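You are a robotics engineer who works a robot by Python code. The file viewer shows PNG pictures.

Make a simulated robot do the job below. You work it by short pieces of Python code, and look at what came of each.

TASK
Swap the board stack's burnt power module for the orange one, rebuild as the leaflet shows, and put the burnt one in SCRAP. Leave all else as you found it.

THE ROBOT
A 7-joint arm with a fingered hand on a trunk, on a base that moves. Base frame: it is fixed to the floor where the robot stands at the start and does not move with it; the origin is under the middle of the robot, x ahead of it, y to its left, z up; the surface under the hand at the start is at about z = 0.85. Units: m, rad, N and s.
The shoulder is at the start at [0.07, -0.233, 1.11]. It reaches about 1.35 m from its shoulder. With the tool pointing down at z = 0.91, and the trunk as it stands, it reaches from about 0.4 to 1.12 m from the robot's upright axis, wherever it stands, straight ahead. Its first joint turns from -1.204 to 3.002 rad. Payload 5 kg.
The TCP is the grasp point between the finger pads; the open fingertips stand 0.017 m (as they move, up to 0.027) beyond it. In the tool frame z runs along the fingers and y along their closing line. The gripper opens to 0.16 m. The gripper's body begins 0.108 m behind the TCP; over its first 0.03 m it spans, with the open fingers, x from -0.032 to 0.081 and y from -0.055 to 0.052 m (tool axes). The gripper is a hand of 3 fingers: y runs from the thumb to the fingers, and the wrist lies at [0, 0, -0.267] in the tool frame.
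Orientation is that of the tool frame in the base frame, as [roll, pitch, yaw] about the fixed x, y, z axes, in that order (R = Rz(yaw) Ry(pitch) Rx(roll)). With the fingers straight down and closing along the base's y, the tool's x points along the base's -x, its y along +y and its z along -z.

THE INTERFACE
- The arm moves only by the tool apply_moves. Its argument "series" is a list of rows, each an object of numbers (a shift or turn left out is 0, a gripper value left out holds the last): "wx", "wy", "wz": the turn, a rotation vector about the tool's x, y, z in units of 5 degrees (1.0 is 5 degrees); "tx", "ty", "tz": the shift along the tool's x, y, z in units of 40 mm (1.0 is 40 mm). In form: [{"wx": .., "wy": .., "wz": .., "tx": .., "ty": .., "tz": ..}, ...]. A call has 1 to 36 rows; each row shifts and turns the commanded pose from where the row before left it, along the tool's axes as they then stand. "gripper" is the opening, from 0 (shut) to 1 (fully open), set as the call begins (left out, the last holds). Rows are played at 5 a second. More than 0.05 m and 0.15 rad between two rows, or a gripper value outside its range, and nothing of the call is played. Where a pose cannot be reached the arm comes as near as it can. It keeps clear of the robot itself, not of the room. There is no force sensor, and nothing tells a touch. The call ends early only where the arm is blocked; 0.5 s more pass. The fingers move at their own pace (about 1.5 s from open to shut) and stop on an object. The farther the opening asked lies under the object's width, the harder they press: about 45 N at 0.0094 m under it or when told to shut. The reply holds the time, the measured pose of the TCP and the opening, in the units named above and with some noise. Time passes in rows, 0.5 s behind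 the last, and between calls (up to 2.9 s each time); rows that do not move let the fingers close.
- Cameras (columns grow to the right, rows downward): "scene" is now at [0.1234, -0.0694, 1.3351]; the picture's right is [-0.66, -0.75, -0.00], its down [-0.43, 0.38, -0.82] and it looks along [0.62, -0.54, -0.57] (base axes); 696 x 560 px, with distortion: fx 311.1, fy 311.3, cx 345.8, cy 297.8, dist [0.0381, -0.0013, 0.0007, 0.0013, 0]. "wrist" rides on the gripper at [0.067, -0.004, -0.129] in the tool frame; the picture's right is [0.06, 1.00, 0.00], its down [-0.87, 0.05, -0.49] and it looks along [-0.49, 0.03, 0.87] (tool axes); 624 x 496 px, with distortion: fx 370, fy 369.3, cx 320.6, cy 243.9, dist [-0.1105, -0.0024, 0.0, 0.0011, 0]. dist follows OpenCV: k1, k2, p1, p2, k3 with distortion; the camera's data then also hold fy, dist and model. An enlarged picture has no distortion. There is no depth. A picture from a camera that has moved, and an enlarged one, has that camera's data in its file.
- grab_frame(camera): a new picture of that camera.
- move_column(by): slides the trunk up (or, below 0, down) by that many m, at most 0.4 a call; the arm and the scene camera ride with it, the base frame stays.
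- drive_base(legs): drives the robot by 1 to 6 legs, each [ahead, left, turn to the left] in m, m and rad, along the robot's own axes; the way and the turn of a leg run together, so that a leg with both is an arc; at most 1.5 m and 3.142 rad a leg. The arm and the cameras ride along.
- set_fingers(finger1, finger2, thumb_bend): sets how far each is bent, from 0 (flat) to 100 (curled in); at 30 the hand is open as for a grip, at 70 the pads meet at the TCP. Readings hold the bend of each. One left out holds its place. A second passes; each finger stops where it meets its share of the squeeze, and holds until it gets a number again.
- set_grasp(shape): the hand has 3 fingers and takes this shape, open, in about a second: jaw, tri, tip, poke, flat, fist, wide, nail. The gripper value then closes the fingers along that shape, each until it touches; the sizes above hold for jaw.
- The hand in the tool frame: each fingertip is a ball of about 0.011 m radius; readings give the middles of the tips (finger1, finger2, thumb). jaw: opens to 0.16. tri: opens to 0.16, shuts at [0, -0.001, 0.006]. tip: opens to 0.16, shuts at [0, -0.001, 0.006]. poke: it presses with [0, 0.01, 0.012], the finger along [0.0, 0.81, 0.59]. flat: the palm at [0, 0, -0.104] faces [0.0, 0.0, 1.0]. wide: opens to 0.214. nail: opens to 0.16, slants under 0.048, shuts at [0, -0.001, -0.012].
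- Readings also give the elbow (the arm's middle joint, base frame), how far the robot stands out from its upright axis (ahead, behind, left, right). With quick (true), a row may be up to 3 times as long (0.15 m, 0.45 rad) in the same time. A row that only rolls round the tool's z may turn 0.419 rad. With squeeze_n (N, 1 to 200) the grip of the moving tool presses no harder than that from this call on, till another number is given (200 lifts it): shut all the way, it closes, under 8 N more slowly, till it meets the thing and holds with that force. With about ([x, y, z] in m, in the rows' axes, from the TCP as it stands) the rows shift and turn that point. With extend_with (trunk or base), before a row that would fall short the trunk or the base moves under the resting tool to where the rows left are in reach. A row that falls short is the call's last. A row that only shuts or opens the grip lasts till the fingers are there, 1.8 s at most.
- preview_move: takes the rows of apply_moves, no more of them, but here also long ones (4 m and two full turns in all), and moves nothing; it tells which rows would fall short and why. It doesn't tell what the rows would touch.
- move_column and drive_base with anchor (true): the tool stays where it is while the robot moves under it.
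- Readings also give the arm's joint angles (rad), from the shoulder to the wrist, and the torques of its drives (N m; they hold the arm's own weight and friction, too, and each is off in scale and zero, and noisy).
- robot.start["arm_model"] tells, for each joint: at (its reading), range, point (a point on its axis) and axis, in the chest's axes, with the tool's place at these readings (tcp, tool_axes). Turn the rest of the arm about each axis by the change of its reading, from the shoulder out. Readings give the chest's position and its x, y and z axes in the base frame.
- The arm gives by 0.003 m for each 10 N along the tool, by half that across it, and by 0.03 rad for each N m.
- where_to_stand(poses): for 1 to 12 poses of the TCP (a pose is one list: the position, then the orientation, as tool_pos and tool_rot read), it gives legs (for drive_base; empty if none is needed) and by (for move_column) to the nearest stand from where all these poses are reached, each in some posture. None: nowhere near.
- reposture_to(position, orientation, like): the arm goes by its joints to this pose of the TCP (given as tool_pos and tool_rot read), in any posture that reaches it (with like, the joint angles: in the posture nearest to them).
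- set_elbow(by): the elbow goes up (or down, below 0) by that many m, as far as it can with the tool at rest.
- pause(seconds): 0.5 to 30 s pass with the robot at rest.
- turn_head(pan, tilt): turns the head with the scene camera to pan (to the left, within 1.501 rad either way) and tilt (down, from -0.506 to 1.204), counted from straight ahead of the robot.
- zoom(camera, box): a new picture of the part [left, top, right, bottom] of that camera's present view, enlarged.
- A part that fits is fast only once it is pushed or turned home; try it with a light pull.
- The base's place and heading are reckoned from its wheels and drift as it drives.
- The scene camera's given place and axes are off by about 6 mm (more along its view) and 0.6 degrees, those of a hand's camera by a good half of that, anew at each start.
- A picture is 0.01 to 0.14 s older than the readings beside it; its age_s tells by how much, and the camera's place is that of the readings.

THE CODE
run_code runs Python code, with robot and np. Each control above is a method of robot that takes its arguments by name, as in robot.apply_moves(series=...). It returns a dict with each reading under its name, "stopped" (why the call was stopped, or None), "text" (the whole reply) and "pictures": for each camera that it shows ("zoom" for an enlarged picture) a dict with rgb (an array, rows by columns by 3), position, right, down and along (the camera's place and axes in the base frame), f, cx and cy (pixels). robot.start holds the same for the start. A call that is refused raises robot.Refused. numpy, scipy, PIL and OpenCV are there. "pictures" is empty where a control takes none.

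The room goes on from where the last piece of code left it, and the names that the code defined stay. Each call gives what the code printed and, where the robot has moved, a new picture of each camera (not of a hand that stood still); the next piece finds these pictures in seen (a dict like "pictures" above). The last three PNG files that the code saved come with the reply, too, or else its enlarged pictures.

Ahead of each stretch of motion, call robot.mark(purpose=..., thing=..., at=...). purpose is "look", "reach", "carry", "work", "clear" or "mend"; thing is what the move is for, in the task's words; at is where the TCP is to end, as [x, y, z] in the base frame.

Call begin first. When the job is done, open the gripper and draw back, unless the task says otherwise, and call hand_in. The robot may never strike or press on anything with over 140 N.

Request:
begin()

```text
The code runs in /workdir/runs/start0.
t: 0.0
tool_pos: [0.5585, -0.7819, 1.0737]
tool_rot: [-3.141, -0.002, -3.141]
grip_width: 0.1597
shape: jaw
bend: [30.0, 30.0, 30.0]
fingertips: [[0.0159, 0.0905, 0.0077], [-0.0148, 0.09, 0.0068], [-0.0002, -0.0918, 0.0046]]
joint angles: [-0.061, 2.201, -0.021, 1.583, -1.463, 0.623, 0.061]
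joint torques: [21.86, 39.5, 14.46, -8.18, 0.22, 0.0, 0.14]
elbow: [0.1283, -0.6865, 1.4377]
trunk travel left (down, up): [-0.5, 0.44]
robot x, y, heading: [0.0003, 0.0034, -0.008]
stands out: [0.605, 0.28, 0.28, 0.888]
chest position: [0.0022, -0.0086, 1.1099]
chest axes: [[1.0, 0.0, -0.0024], [0.0, 1.0, 0.0062], [0.0024, -0.0062, 1.0]]
head pan, tilt: [-0.716, 0.602]
at 0 s; pictures: scene, wrist
```

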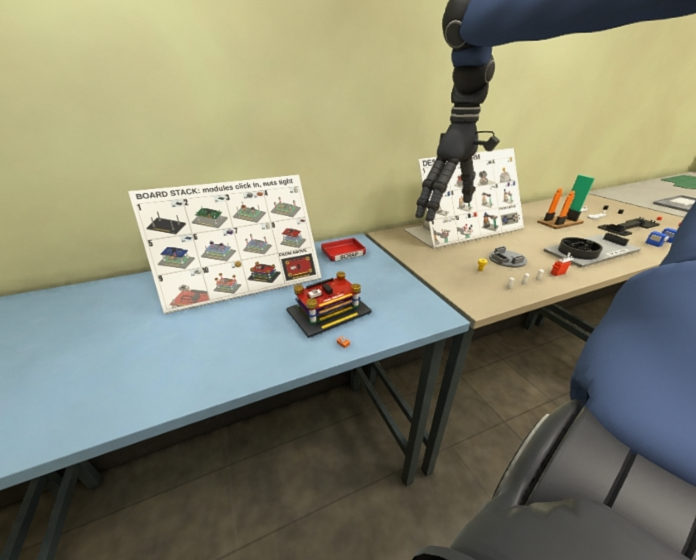

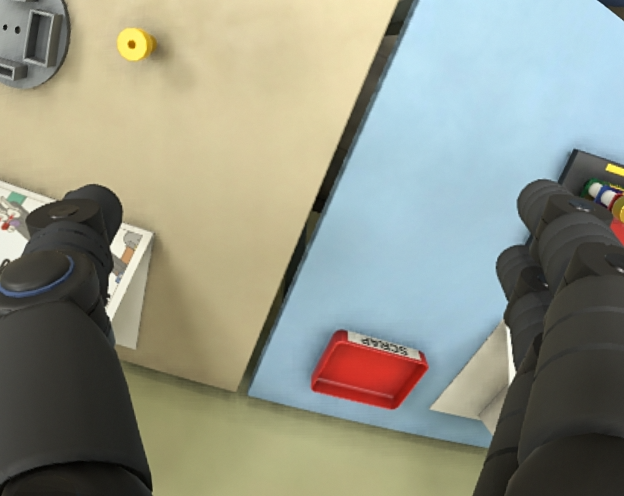

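```python
from PIL import Image
import cv2, json
def save(p,name):
    Image.fromarray(p['rgb']).save(name)
print(robot.start.keys())
print(robot.start['arm_model'])
for i,b in enumerate([[120,165,330,320],[275,255,385,355]]):
    r=robot.zoom(camera='scene',box=b)
    p=r['pictures']['zoom']
    print({k:v for k,v in p.items() if k!='rgb'},p['rgb'].shape)
    save(p,f'z{i}.png')
```

```text
dict_keys(['stopped', 'text', 't', 'tool_pos', 'tool_rot', 'grip_width', 'shape', 'bend', 'fingertips', 'joint angles', 'joint torques', 'elbow', 'trunk travel left (down, up)', 'robot x, y, heading', 'stands out', 'chest position', 'chest axes', 'head pan, tilt', 'pictures', 'arm_model'])
{'at': [-0.06196, 2.20156, -0.02077, 1.58354, -1.46276, 0.62221, 0.06161], 'range': [[-1.15192, 2.96706], [-0.40143, 2.56563], [-2.56563, 2.56563], [0.03491, 2.51327], [-1.46608, 1.46608], [-2.00713, 2.00713], [-3.00197, 3.00197]], 'point': [[0.0673, -0.1384, 0.0016], [0.0673, -0.2264, 0.0021], [0.0733, -0.3618, 0.1021], [0.1246, -0.6783, 0.3327], [0.5491, -0.7097, 0.3195], [0.5528, -0.7654, 0.2436], [0.553, -0.766, 0.1886]], 'axis': [[0.0, -1.0, 0.0062], [-0.9982, 0.0004, 0.0595], [0.0351, -0.8039, 0.5937], [0.0689, 0.5946, 0.801], [0.0479, -0.804, 0.5927], [0.9981, 0.0616, 0.003], [0.0037, -0.0119, -0.9999]], 'slides': [False, False, False, False, False, False, False], 'tcp': [0.5538, -0.7686, -0.0231], 'tool_axes': [[-1.0, 0.0, -0.0037], [0.0, 0.9999, -0.0119], [0.0037, -0.0119, -0.9999]]}
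{'position': array([ 0.1234, -0.0694,  1.3351]), 'right': array([-0.6565, -0.7544, -0.0031]), 'down': array([-0.4296,  0.3772, -0.8205]), 'along': array([ 0.6201, -0.5373, -0.5717]), 'f': 1049.3, 'cx': 749.2, 'cy': 466.0, 'age_s': 0.019} (562, 696, 3)
{'position': array([ 0.1234, -0.0694,  1.3351]), 'right': array([-0.6565, -0.7544, -0.0031]), 'down': array([-0.4296,  0.3772, -0.8205]), 'along': array([ 0.6201, -0.5373, -0.5717]), 'f': 1751.0, 'cx': 436.9, 'cy': 240.5, 'age_s': 0.019} (562, 696, 3)
at 0 s; pictures: z0.png, z1.png
```

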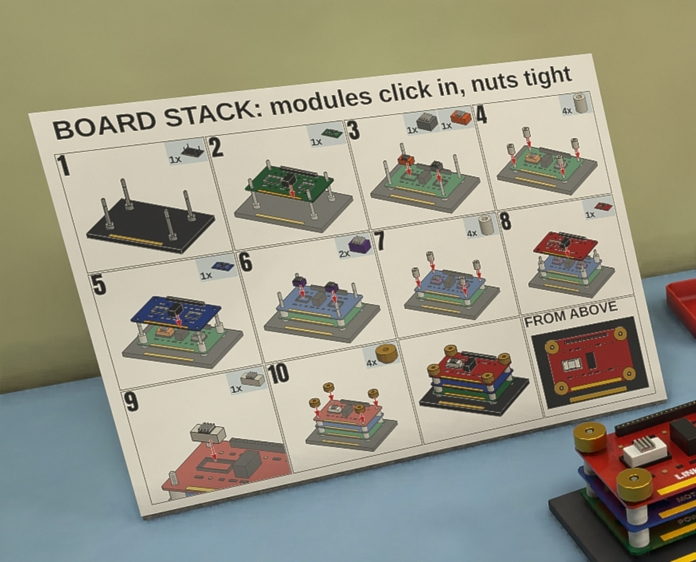

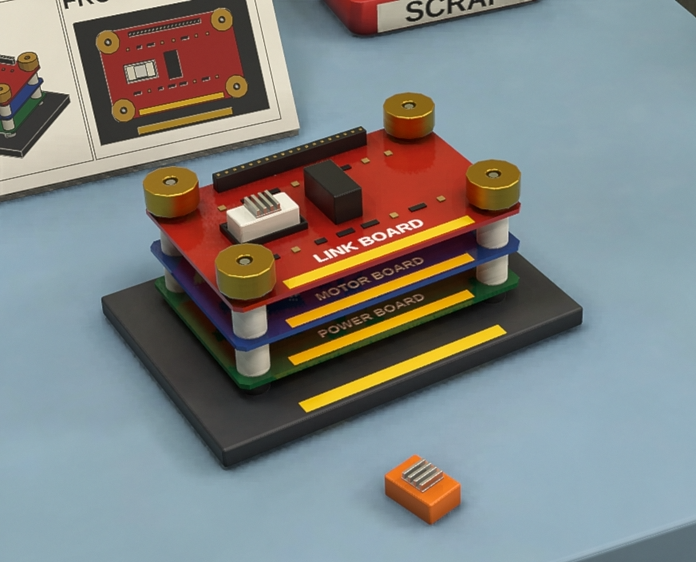

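```python
ims=[]
for i,b in enumerate([[130,190,235,250],[220,180,325,240],[138,230,243,290],[225,220,330,280],[145,260,250,320],[230,245,335,305]]):
    r=robot.zoom(camera='scene',box=b)
    p=r['pictures']['zoom']
    ims.append(p['rgb'])
for k in range(3):
    Image.fromarray(np.hstack(ims[2*k:2*k+2])).save(f'z{k}.png')
```

```text
at 0 s; pictures: z0.png, z1.png, z2.png
```

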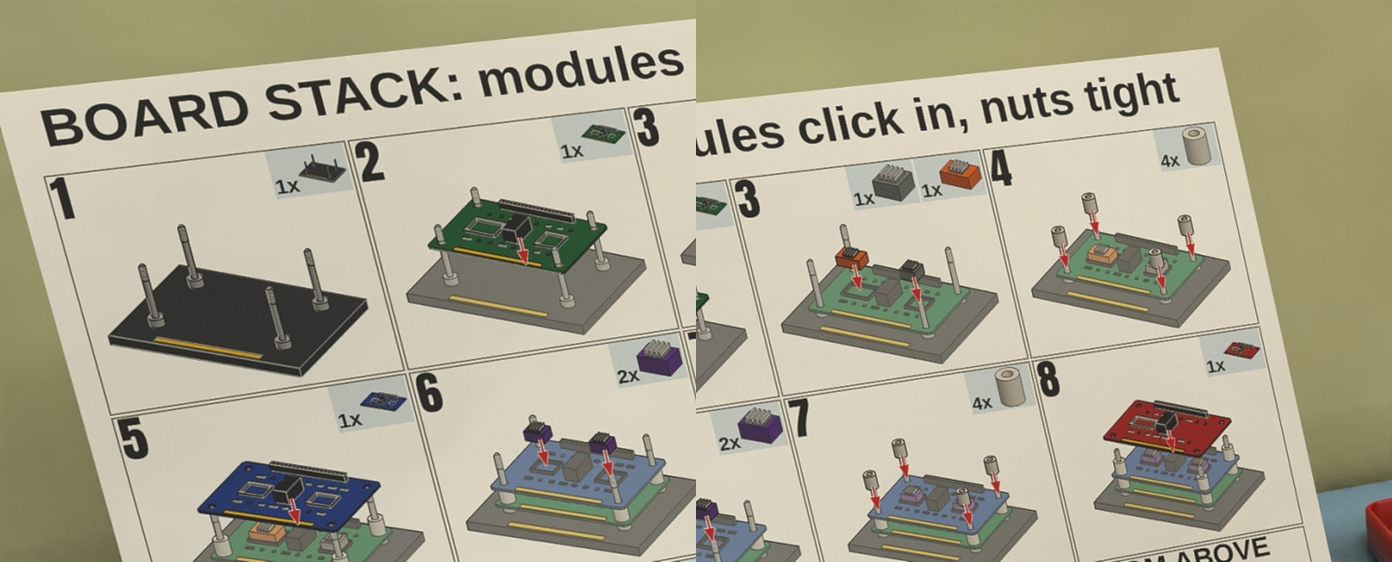

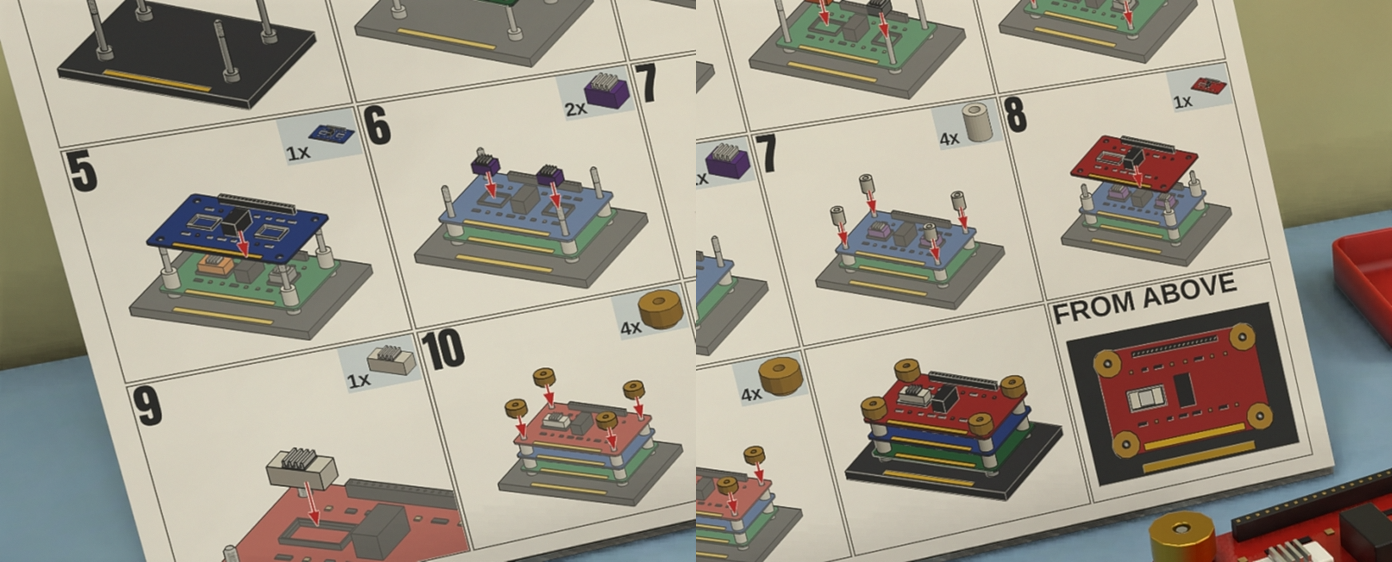

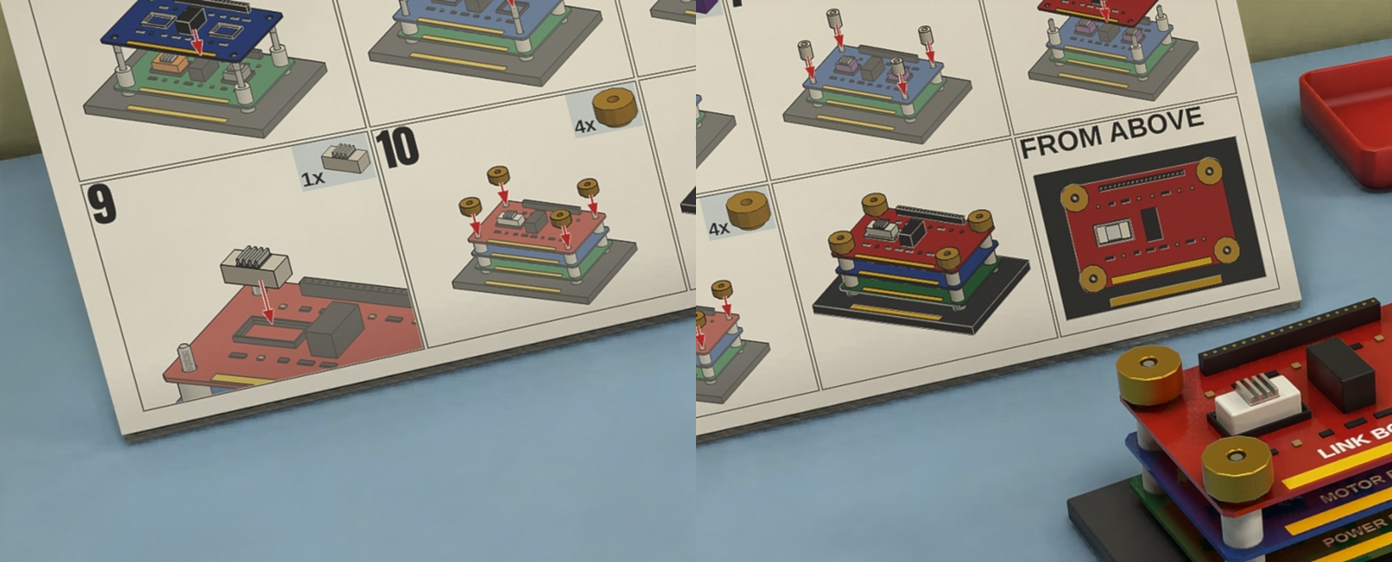

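```python
from scipy.spatial.transform import Rotation as Rot
np.set_printoptions(precision=4,suppress=True,linewidth=160)
def ray(p,u,v):
    if 'dist' in p and p['dist'] is not None:
        K=np.array([[p['f'],0,p['cx']],[0,p.get('fy',p['f']),p['cy']],[0,0,1]])
        x,y=cv2.undistortPoints(np.array([[[u,v]]],float),K,np.array(p['dist'],float))[0,0]
    else:
        x,y=(u-p['cx'])/p['f'],(v-p['cy'])/p['f']
    d=np.array(p['right'])*x+np.array(p['down'])*y+np.array(p['along'])
    return np.array(p['position']),d/np.linalg.norm(d)
def hit(p,u,v,z):
    o,d=ray(p,u,v); return o+d*(z-o[2])/d[2]
def proj(p,X):
    X=np.atleast_2d(X)-np.array(p['position'])
    c=np.stack([X@p['right'],X@p['down'],X@p['along']],1)
    if 'dist' in p and p['dist'] is not None:
        K=np.array([[p['f'],0,p['cx']],[0,p.get('fy',p['f']),p['cy']],[0,0,1]])
        return cv2.projectPoints(c,np.zeros(3),np.zeros(3),K,np.array(p['dist'],float))[0][:,0]
    return np.stack([c[:,0]/c[:,2]*p['f']+p['cx'],c[:,1]/c[:,2]*p['f']+p['cy']],1)
S0=robot.start['pictures']['scene'];W0=robot.start['pictures']['wrist']
print({k:v for k,v in S0.items() if k!='rgb'})
print({k:v for k,v in W0.items() if k!='rgb'})
Z1=robot.zoom(camera='scene',box=[280,262,380,352])['pictures']['zoom']
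def up(p,k=2,name='a.png',box=None):
    im=p['rgb'] if isinstance(p,dict) else p
    if box: im=im[box[1]:box[3],box[0]:box[2]]
    Image.fromarray(im).resize((int(im.shape[1]*k),int(im.shape[0]*k)),Image.BICUBIC).save(name)
up(Z1,2,'a.png')
print({k:v for k,v in Z1.items() if k!='rgb'})
for n,(u,v) in dict(orange=(343,344),scrap=(344,254),lf1=(165,312),lf2=(322,279),tabc=(470,322),tabfar=(366,233),tabl=(0,482),tabfl=(0,297),b1=(308,339),b2=(371,313),b3=(287,311)).items():
    print(n,hit(S0,u,v,0.85))
print(hit(W0,370,365,0.85))
```

```text
{'position': array([ 0.1234, -0.0694,  1.3351]), 'right': array([-0.6565, -0.7544, -0.0031]), 'down': array([-0.4296,  0.3772, -0.8205]), 'along': array([ 0.6201, -0.5373, -0.5717]), 'f': 311.1, 'cx': 345.8, 'cy': 297.8, 'fy': 311.3, 'dist': array([ 0.0381, -0.0013,  0.0007,  0.0013,  0.    ]), 'model': 'radial', 'age_s': 0.019}
{'position': array([ 0.4934, -0.7872,  1.2027]), 'right': array([-0.0624,  0.9981, -0.0002]), 'down': array([0.8688, 0.0545, 0.4922]), 'along': array([ 0.4912,  0.0306, -0.8705]), 'f': 370.0, 'cx': 320.6, 'cy': 243.9, 'fy': 369.3, 'dist': array([-0.1105, -0.0024,  0.    ,  0.0011,  0.    ]), 'model': 'radial', 'age_s': 0.027}
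{'position': array([ 0.1234, -0.0694,  1.3351]), 'right': array([-0.6565, -0.7544, -0.0031]), 'down': array([-0.4296,  0.3772, -0.8205]), 'along': array([ 0.6201, -0.5373, -0.5717]), 'f': 1945.2, 'cx': 446.6, 'cy': 223.5, 'age_s': 0.019}
orange [ 0.5169 -0.4015  0.85  ]
scrap [ 0.8509 -0.6924  0.85  ]
lf1 [ 0.9057 -0.1385  0.85  ]
lf2 [ 0.7706 -0.5363  0.85  ]
tabc [ 0.3727 -0.6848  0.85  ]
tabfar [ 0.9294 -0.8726  0.85  ]
tabl [0.6295 0.1542 0.85  ]
tabfl [1.2593 0.1617 0.85  ]
b1 [ 0.5823 -0.3519  0.85  ]
b2 [ 0.5562 -0.5291  0.85  ]
b3 [ 0.7046 -0.3727  0.85  ]
[ 0.8785 -0.6955  0.85  ]
at 0 s; pictures: a.png
```

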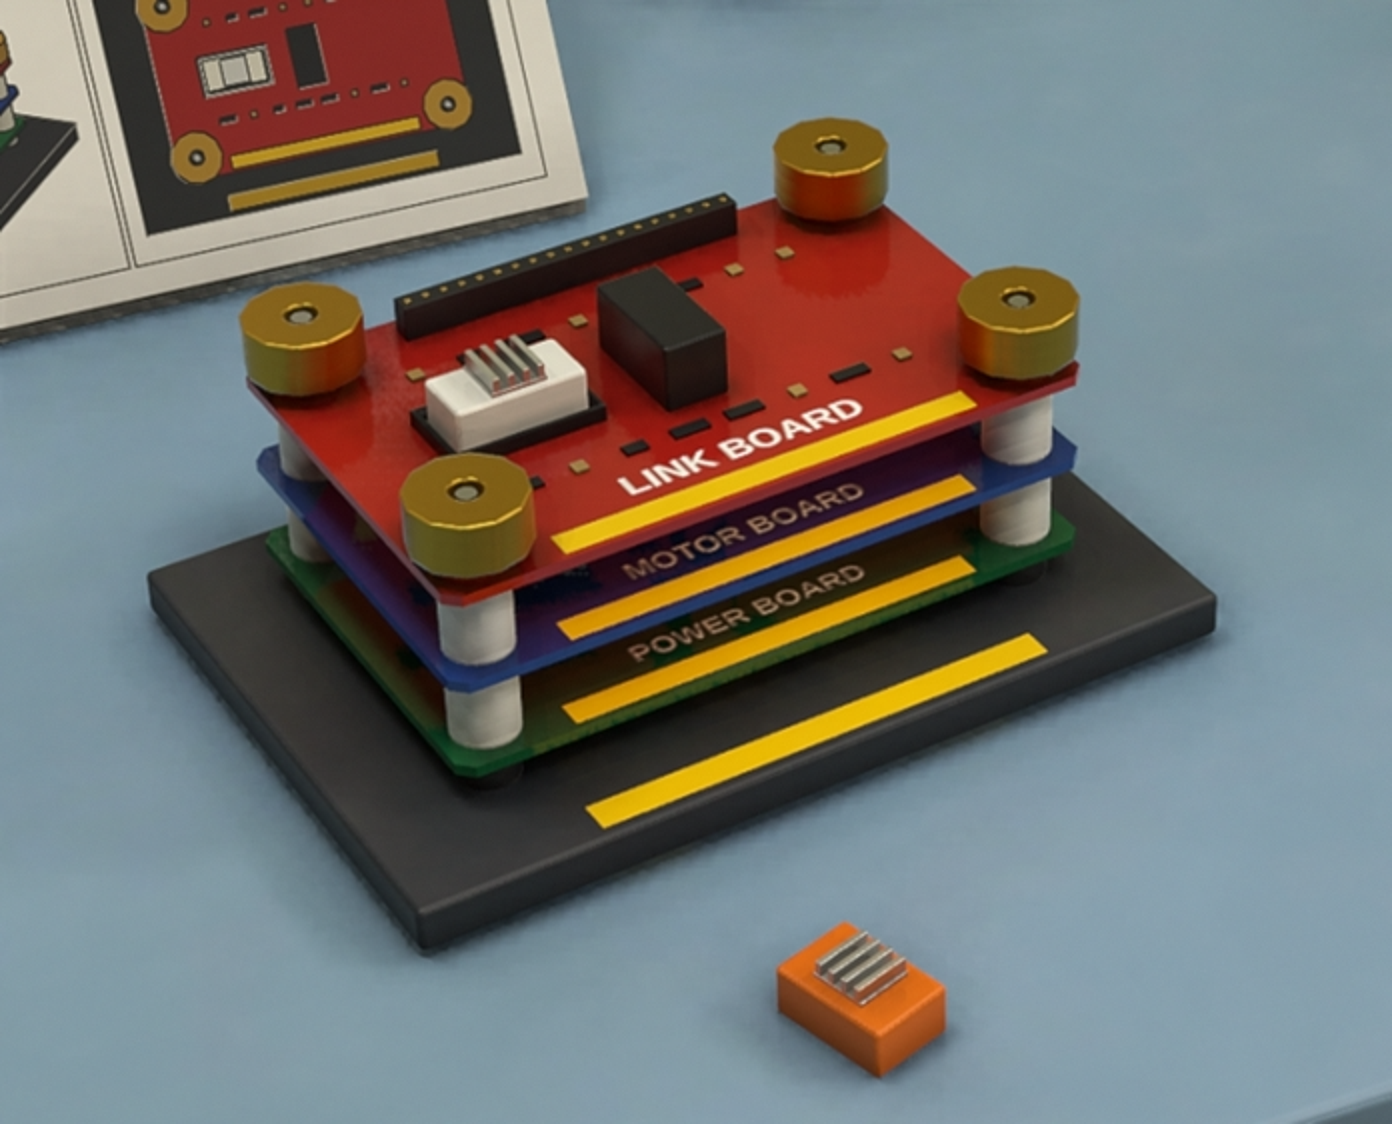

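```python
def H(u,v,z,p=None,k=2):
    return hit(p or Z1,(u+.5)/k-.5,(v+.5)/k-.5,z)
zt=0.85
A=H(425,950,zt);B=H(1216,628,zt);C=H(150,605,zt)
print(A,B,C,np.linalg.norm(B-A),np.linalg.norm(C-A),np.degrees(np.arctan2(*(B-A)[1::-1])),np.degrees(np.arctan2(*(C-A)[1::-1])))
ctr=(B+C)/2;print(ctr)
from scipy.optimize import least_squares
# nut tops
px=dict(FL=(466,491),FR=(1018,298),BR=(830,146),BL=(302,314))
for z in [0.905,0.91,0.915,0.92,0.925,0.93]:
    P={k:H(*v,z) for k,v in px.items()}
    print(z,np.mean(list(P.values()),0),np.linalg.norm(P['FL']-P['FR']),np.linalg.norm(P['FL']-P['BL']))
print(P)
for n,uv in dict(a=(880,1078),b=(945,1032),c=(778,1008)).items(): print(n,H(*uv,zt))
# wrist view
Zw=robot.zoom(camera='wrist',box=[520,130,624,250])['pictures']['zoom']
up(Zw,1.5,'b.png')
print({k:v for k,v in Zw.items() if k!='rgb'})
Zs=robot.zoom(camera='scene',box=[305,215,395,285])['pictures']['zoom']
up(Zs,1.5,'c.png')
```

```text
[ 0.5844 -0.3542  0.85  ] [ 0.5574 -0.5325  0.85  ] [ 0.7079 -0.3727  0.85  ] 0.18025255354399883 0.1248774393217569 -98.62169816158794 -8.493070816436733
[ 0.6327 -0.4526  0.85  ]
0.905 [ 0.6593 -0.4709  0.905 ] 0.126435477646246 0.07342192605499895
0.91 [ 0.653  -0.4662  0.91  ] 0.12496563949644077 0.07256838122757518
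0.915 [ 0.6468 -0.4616  0.915 ] 0.12349580134663553 0.07171483640015117
0.92 [ 0.6406 -0.4569  0.92  ] 0.12202596319683028 0.07086129157272748
0.925 [ 0.6344 -0.4522  0.925 ] 0.12055612504702502 0.07000774674530358
0.93 [ 0.6281 -0.4476  0.93  ] 0.11908628689721977 0.0691542019178798
{'FL': array([ 0.6031, -0.3835,  0.93  ]), 'FR': array([ 0.585 , -0.5012,  0.93  ]), 'BR': array([ 0.653 , -0.5113,  0.93  ]), 'BL': array([ 0.6714, -0.3943,  0.93  ])}
a [ 0.5039 -0.3954  0.85  ]
b [ 0.5051 -0.4118  0.85  ]
c [ 0.5297 -0.3933  0.85  ]
{'position': array([ 0.4934, -0.7872,  1.2027]), 'right': array([-0.0624,  0.9981, -0.0002]), 'down': array([0.8688, 0.0545, 0.4922]), 'along': array([ 0.4912,  0.0306, -0.8705]), 'f': 1367.9, 'cx': -695.6, 'cy': 471.6, 'age_s': 0.027}
at 0 s; pictures: b.png, c.png
```

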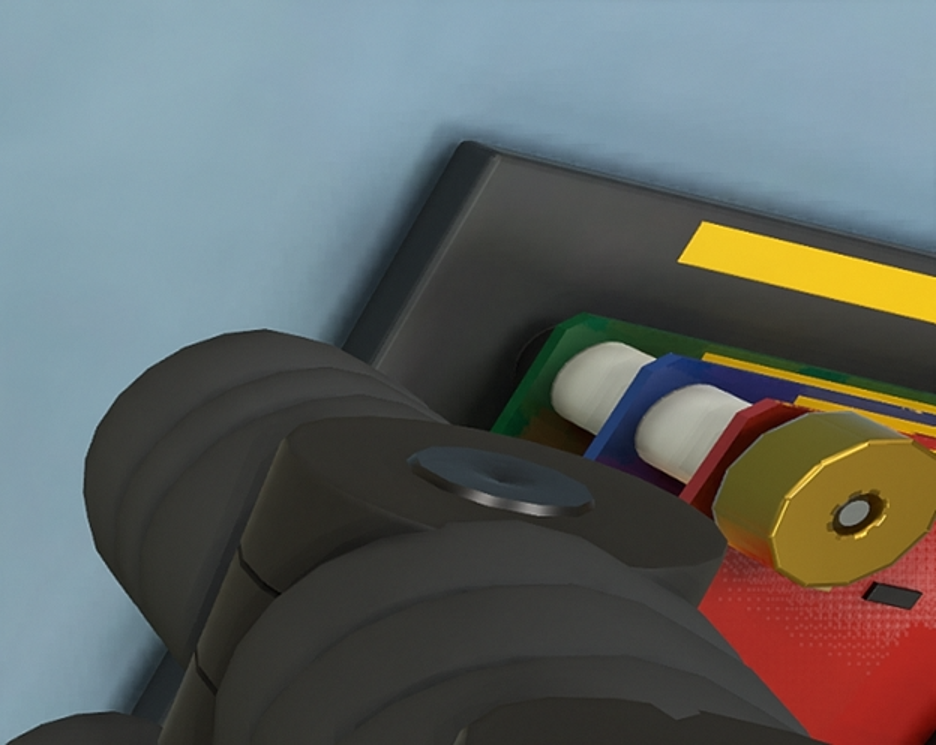

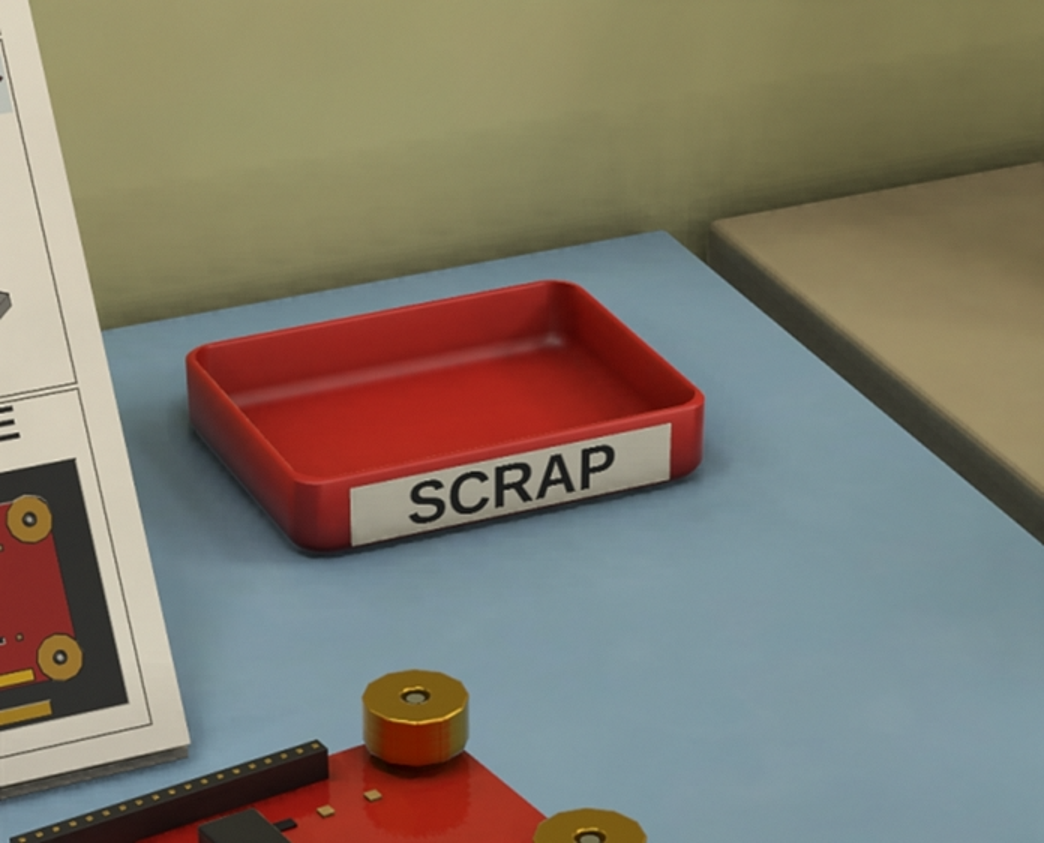

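```python
def tri(rays):
    A=np.zeros((3,3));b=np.zeros(3)
    for o,d in rays:
        M=np.eye(3)-np.outer(d,d);A+=M;b+=M@o
    X=np.linalg.solve(A,b)
    return X,[np.linalg.norm(np.cross(X-o,d)) for o,d in rays]
def R_(p,u,v,k): return ray(p,(u+.5)/k-.5,(v+.5)/k-.5)
print(tri([R_(Z1,1018,298,2),R_(Zw,858,514,1.5)]))
print(tri([R_(Z1,1216,628,2),R_(Zw,463,141,1.5)]))
print(tri([R_(Z1,1215,597,2),R_(Zw,497,155,1.5)]))
print(tri([R_(Z1,1047,650,2),R_(Zw,702,222,1.5)]))
print(tri([R_(Z1,1030,633,2),R_(Zw,678,262,1.5)]))
print(tri([R_(Zs,662,230,1.5),ray(W0,248,395)]))
print(robot.start['text'])
import inspect
print([m for m in dir(robot) if not m.startswith('_')])
```

```text
(array([ 0.5945, -0.5057,  0.9272]), [np.float64(0.004460323365471303), np.float64(0.0044603233654713845)])
(array([ 0.5606, -0.5301,  0.8528]), [np.float64(0.004611610132934705), np.float64(0.004611610132934666)])
(array([ 0.5608, -0.5296,  0.8609]), [np.float64(0.004619331509425453), np.float64(0.004619331509425256)])
(array([ 0.5695, -0.4914,  0.8619]), [np.float64(0.004522225869620054), np.float64(0.0045222258696199355)])
(array([ 0.576 , -0.4925,  0.8621]), [np.float64(0.004840114830834971), np.float64(0.00484011483083488)])
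(array([ 0.9484, -0.8659,  0.8484]), [np.float64(0.005103483249402901), np.float64(0.005103483249402892)])
t: 0.0
tool_pos: [0.5585, -0.7819, 1.0737]
tool_rot: [-3.141, -0.002, -3.141]
grip_width: 0.1597
shape: jaw
bend: [30.0, 30.0, 30.0]
fingertips: [[0.0159, 0.0905, 0.0077], [-0.0148, 0.09, 0.0068], [-0.0002, -0.0918, 0.0046]]
joint angles: [-0.061, 2.201, -0.021, 1.583, -1.463, 0.623, 0.061]
joint torques: [21.86, 39.5, 14.46, -8.18, 0.22, 0.0, 0.14]
elbow: [0.1283, -0.6865, 1.4377]
trunk travel left (down, up): [-0.5, 0.44]
robot x, y, heading: [0.0003, 0.0034, -0.008]
stands out: [0.605, 0.28, 0.28, 0.888]
chest position: [0.0022, -0.0086, 1.1099]
chest axes: [[1.0, 0.0, -0.0024], [0.0, 1.0, 0.0062], [0.0024, -0.0062, 1.0]]
head pan, tilt: [-0.716, 0.602]
['Refused', 'start']
at 0 s; pictures: none, as the robot has not moved
```

```python
Zh=robot.zoom(camera='scene',box=[400,130,510,230])['pictures']['zoom']
up(Zh,1.6,'a.png')
AM=robot.start['arm_model']
last=robot.start
def Rm(rpy): return Rot.from_euler('xyz',rpy).as_matrix()
def Rdown(psi):  # psi: turn about base z from the start orientation
    return Rot.from_euler('z',psi).as_matrix()@np.diag([-1.,1,-1])
def rows_between(p0,R0,p1,R1,n):
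    rows=[];rv=Rot.from_matrix(R0.T@R1).as_rotvec()
    R=R0.copy()
    for i in range(n):
        t=R.T@((p1-p0)/n)/0.04;w=rv/n/np.radians(5)
        rows.append(dict(tx=t[0],ty=t[1],tz=t[2],wx=w[0],wy=w[1],wz=w[2]))
        R=R@Rot.from_rotvec(rv/n).as_matrix()
    return [{k:float(v) for k,v in r.items()} for r in rows]
p0=np.array(last['tool_pos']);R0=Rm(last['tool_rot'])
for tgt in [(0.594,-0.505,0.93),(0.612,-0.386,0.93),(0.68,-0.40,0.93),(0.51,-0.40,0.865),(0.87,-0.70,0.9),(0.65,-0.2,0.87)]:
    r=robot.preview_move(series=rows_between(p0,R0,np.array(tgt),Rdown(0),10))
    print(tgt,r['text'])
print(r.keys())
```

```text
(0.594, -0.505, 0.93) every row is in reach
fingertips at the last pose, as now bent (base frame): [[0.579, -0.414, 0.924], [0.609, -0.414, 0.924], [0.594, -0.596, 0.926]]
(0.612, -0.386, 0.93) every row is in reach
fingertips at the last pose, as now bent (base frame): [[0.597, -0.295, 0.925], [0.627, -0.295, 0.925], [0.612, -0.477, 0.927]]
(0.68, -0.4, 0.93) every row is in reach
fingertips at the last pose, as now bent (base frame): [[0.665, -0.309, 0.925], [0.695, -0.309, 0.925], [0.68, -0.491, 0.927]]
(0.51, -0.4, 0.865) every row is in reach
fingertips at the last pose, as now bent (base frame): [[0.495, -0.309, 0.859], [0.525, -0.309, 0.859], [0.51, -0.491, 0.861]]
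(0.87, -0.7, 0.9) every row is in reach
fingertips at the last pose, as now bent (base frame): [[0.855, -0.609, 0.895], [0.885, -0.609, 0.895], [0.87, -0.791, 0.897]]
(0.65, -0.2, 0.87) every row is in reach
fingertips at the last pose, as now bent (base frame): [[0.635, -0.109, 0.865], [0.665, -0.109, 0.865], [0.65, -0.291, 0.867]]
dict_keys(['stopped', 'text', 'every row is in reach', 'fingertips at the last pose, as now bent (base frame)', 'pictures'])
at 0 s; pictures: scene, wrist, a.png
```

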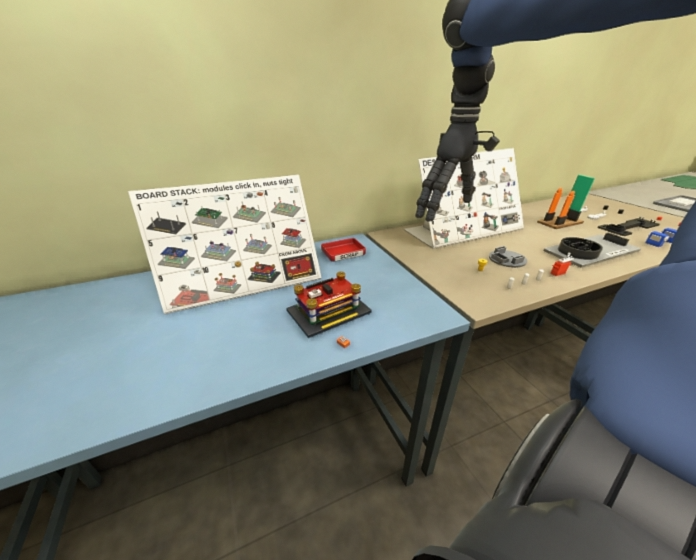

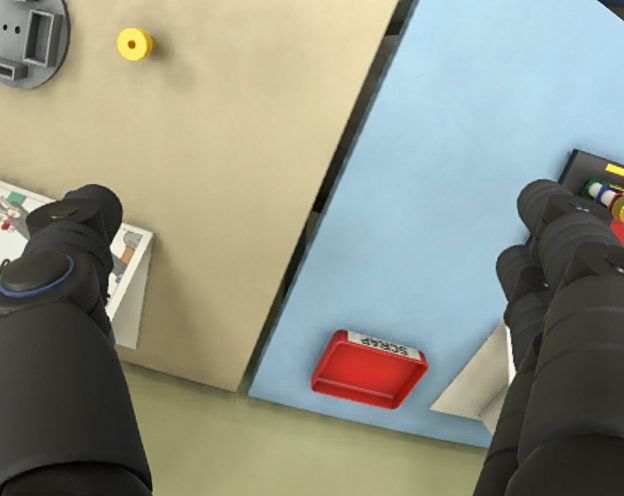

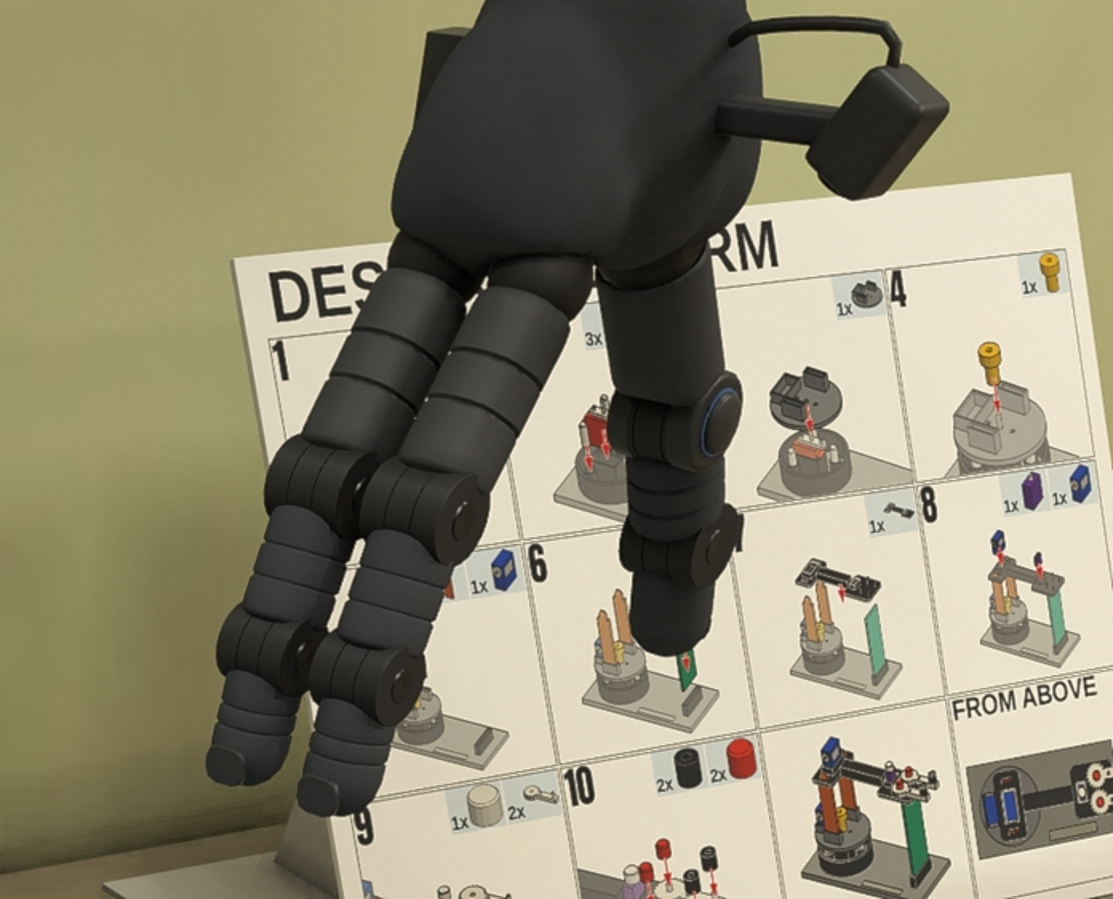

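```python
rs=[robot.grab_frame(camera='wrist') for i in range(12)]
print(rs[0]['text'])
for k in ['t','tool_pos','tool_rot','grip_width','joint angles','joint torques','robot x, y, heading','chest position','fingertips']:
    try:
        a=np.array([r[k] for r in rs],float)
        if k=='tool_rot': a=np.array([Rot.from_matrix(Rm(x)@Rdown(0).T).as_rotvec() for x in a])
        print(k,a.mean(0),a.std(0))
    except Exception as e: print(k,e)
a=np.array([r['pictures']['wrist']['position'] for r in rs]);print(a.mean(0),a.std(0))
a=np.array([r['pictures']['wrist']['along'] for r in rs]);print(a.mean(0),a.std(0))
```

```text
taken
t 't'
tool_pos 'tool_pos'
tool_rot 'tool_rot'
grip_width 'grip_width'
joint angles 'joint angles'
joint torques 'joint torques'
robot x, y, heading 'robot x, y, heading'
chest position 'chest position'
fingertips 'fingertips'
[ 0.4934 -0.7872  1.2027] [0. 0. 0.]
[ 0.4912  0.0306 -0.8705] [0. 0. 0.]
at 0 s; pictures: none, as the robot has not moved
```

```python
LOG=[]
CMD=dict(p=np.array(robot.start['tool_pos'],float),psi=0.0)
def psi_of(R): 
    M=R@np.diag([-1.,1,-1]); return np.arctan2(M[1,0],M[0,0])
def rec(r,tag=''):
    global last
    last=r
    LOG.append(dict(tag=tag,cmd=(CMD['p'].copy(),CMD['psi']),r={k:v for k,v in r.items() if k!='pictures'},cam={c:{k:v for k,v in p.items() if k!='rgb'} for c,p in r.get('pictures',{}).items()}))
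    return r
def show(r=None):
    r=r or last
    R=Rm(r['tool_rot']);e=Rot.from_matrix(R@Rdown(CMD['psi']).T).as_rotvec()
    print('t',r['t'],'stop',r['stopped'],'cmd',CMD['p'],round(np.degrees(CMD['psi']),1),'err mm',(np.array(r['tool_pos'])-CMD['p'])*1000,'rot err',e,'w',r['grip_width'])
    print('   j',r['joint angles'],'tq',r['joint torques'],'tips',r['fingertips'],'chest z',r['chest position'][2])
def rows_from(pts):
    rows=[];p=CMD['p'].copy();ps=CMD['psi']
    for q,qs in pts:
        t=Rdown(ps).T@(np.array(q)-p)/0.04
        row=dict(tx=float(t[0]),ty=float(t[1]),tz=float(t[2]),wz=float(-(qs-ps)/np.radians(5)))
        rows.append({k:v for k,v in row.items() if abs(v)>1e-9} or dict(tx=0.0))
        p=np.array(q,float);ps=qs
    return rows
def play(pts,tag='',quiet=False,**kw):
    for i in range(0,len(pts),36):
        part=pts[i:i+36]
        r=robot.apply_moves(series=rows_from(part),**kw)
        CMD['p']=np.array(part[-1][0],float);CMD['psi']=part[-1][1]
        rec(r,tag)
        if r['stopped']:
            print('STOPPED',r['text']);raise RuntimeError('stopped')
    if not quiet: show(r)
    return r
def seg(p1,psi1=None,v=0.035,w=0.135,p0=None,psi0=None,nmin=1):
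    p0=CMD['p'] if p0 is None else np.array(p0,float);psi0=CMD['psi'] if psi0 is None else psi0
    psi1=psi0 if psi1 is None else psi1;p1=np.array(p1,float)
    n=max(nmin,int(np.ceil(max(np.linalg.norm(p1-p0)/v,abs(psi1-psi0)/w)-1e-9)))
    return [(p0+(p1-p0)*(i+1)/n,psi0+(psi1-psi0)*(i+1)/n) for i in range(n)]
D=np.radians
robot.mark(purpose='reach',thing='front right nut',at=[0.594,-0.505,0.93])
r=rec(robot.set_grasp(shape='tri'));show(r)
r=play(seg([0.59,-0.50,1.03],D(-10)),'in1')
print(r['text'])
V1=r['pictures']
print({k:v for k,v in V1['wrist'].items() if k!='rgb'})
```

```text
t 0.9 stop None cmd [ 0.5585 -0.7819  1.0737] 0.0 err mm [-0.4  0.1  0.2] rot err [0.0016 0.002  0.0006] w 0.1597
   j [-0.063, 2.203, -0.021, 1.583, -1.464, 0.623, 0.061] tq [20.3, 40.08, 12.56, -6.98, 0.24, 0.07, -0.01] tips [[0.0159, 0.0905, 0.0077], [-0.0148, 0.09, 0.0068], [-0.0002, -0.0918, 0.0046]] chest z 1.1099
t 3.8 stop None cmd [ 0.59 -0.5   1.03] -10.0 err mm [-3.4 -0.5  3.2] rot err [0.0019 0.0017 0.0009] w 0.1598
   j [-0.187, 2.306, 0.271, 2.046, -1.208, 0.632, 0.941] tq [22.29, 27.6, 12.17, -7.57, 0.0, -0.08, 0.02] tips [[0.0158, 0.0901, 0.007], [-0.0149, 0.09, 0.0063], [-0.0002, -0.0918, 0.0046]] chest z 1.1092
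t: 3.8
tool_pos: [0.5866, -0.5005, 1.0332]
tool_rot: [3.14, -0.002, 2.968]
grip_width: 0.1598
shape: tri
bend: [30.0, 30.0, 30.0]
fingertips: [[0.0158, 0.0901, 0.007], [-0.0149, 0.09, 0.0063], [-0.0002, -0.0918, 0.0046]]
joint angles: [-0.187, 2.306, 0.271, 2.046, -1.208, 0.632, 0.941]
joint torques: [22.29, 27.6, 12.17, -7.57, 0.0, -0.08, 0.02]
elbow: [0.1745, -0.6415, 1.4797]
joints allow a turn about the tool's z of: [2.094, -4.014]
trunk travel left (down, up): [-0.5, 0.44]
robot x, y, heading: [0.0003, 0.0034, -0.008]
stands out: [0.651, 0.28, 0.28, 0.752]
chest position: [0.0034, -0.0059, 1.1092]
chest axes: [[1.0, 0.0001, -0.0025], [-0.0001, 1.0, 0.0051], [0.0025, -0.0051, 1.0]]
head pan, tilt: [-0.716, 0.602]
Traceback (most recent call last):
  File "code8", line 44, in <module>
    print({k:v for k,v in V1['wrist'].items() if k!='rgb'})
                          ~~^^^^^^^^^
KeyError: 'wrist'
at 4 s; pictures: scene, wrist
```

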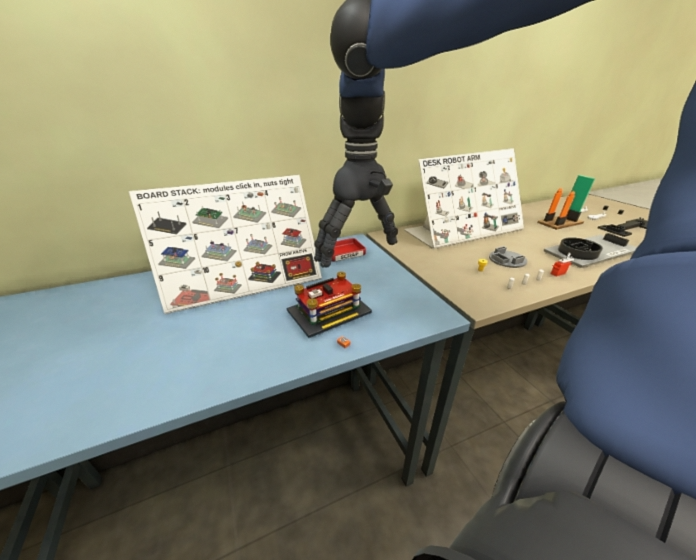

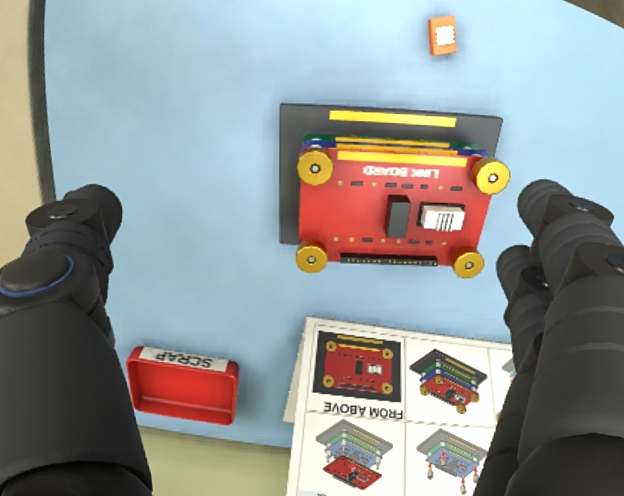

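```python
def cam(p): return {k:v for k,v in p.items() if k!='rgb'}
def zoom(c,box): return robot.zoom(camera=c,box=[float(x) for x in box])['pictures']['zoom']
def zoom_at(c,X,half,base=None):
    base=base or robot.grab_frame(camera=c)['pictures'][c]
    u,v=proj(base,X)[0];h,w=base['rgb'].shape[:2]
    hv=half*h/w
    u=np.clip(u,half,w-half);v=np.clip(v,hv,h-hv)
    return zoom(c,[u-half,v-hv,u+half,v+hv])
W1=robot.grab_frame(camera='wrist')['pictures']['wrist'];print(cam(W1));print(cam(seen['wrist']))
def cam_in_tool(p,r):
    R=Rm(r['tool_rot']);return R.T@(p['position']-np.array(r['tool_pos'])),R.T@np.stack([p['right'],p['down'],p['along']],1)
print(cam_in_tool(W0,robot.start));print(cam_in_tool(W1,last))
Z1a=zoom('wrist',[270,90,520,290]);up(Z1a,2,'a.png');print(cam(Z1a))
Z1o=zoom('wrist',[392,0,496,83]);up(Z1o,1.5,'b.png')
Z1l=zoom('wrist',[300,315,440,425]);up(Z1l['rgb'][::-1,::-1],1.5,'c.png')
```

```text
{'position': array([ 0.5209, -0.4932,  1.1632]), 'right': array([0.1092, 0.994 , 0.0007]), 'down': array([ 0.8658, -0.0955,  0.4912]), 'along': array([ 0.4883, -0.053 , -0.8711]), 'f': 370.0, 'cx': 320.6, 'cy': 243.9, 'fy': 369.3, 'dist': array([-0.1105, -0.0024,  0.    ,  0.0011,  0.    ]), 'model': 'radial', 'age_s': 0.032}
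{'position': array([ 0.5209, -0.4932,  1.1632]), 'right': array([0.1092, 0.994 , 0.0007]), 'down': array([ 0.8658, -0.0955,  0.4912]), 'along': array([ 0.4883, -0.053 , -0.8711]), 'f': 370.0, 'cx': 320.6, 'cy': 243.9, 'fy': 369.3, 'dist': array([-0.1105, -0.0024,  0.    ,  0.0011,  0.    ]), 'model': 'radial', 'age_s': 0.032}
(array([ 0.0654, -0.0053, -0.1289]), array([[ 0.0618, -0.8678, -0.493 ],
       [ 0.9981,  0.0537,  0.0308],
       [-0.0003, -0.494 ,  0.8695]]))
(array([ 0.0662, -0.004 , -0.1299]), array([[ 0.0641, -0.8683, -0.4919],
       [ 0.9979,  0.0563,  0.0308],
       [ 0.001 , -0.4928,  0.8702]]))
{'position': array([ 0.5209, -0.4932,  1.1632]), 'right': array([0.1092, 0.994 , 0.0007]), 'down': array([ 0.8658, -0.0955,  0.4912]), 'along': array([ 0.4883, -0.053 , -0.8711]), 'f': 869.5, 'cx': 124.6, 'cy': 384.2, 'age_s': 0.032}
at 4 s; pictures: a.png, b.png, c.png
```

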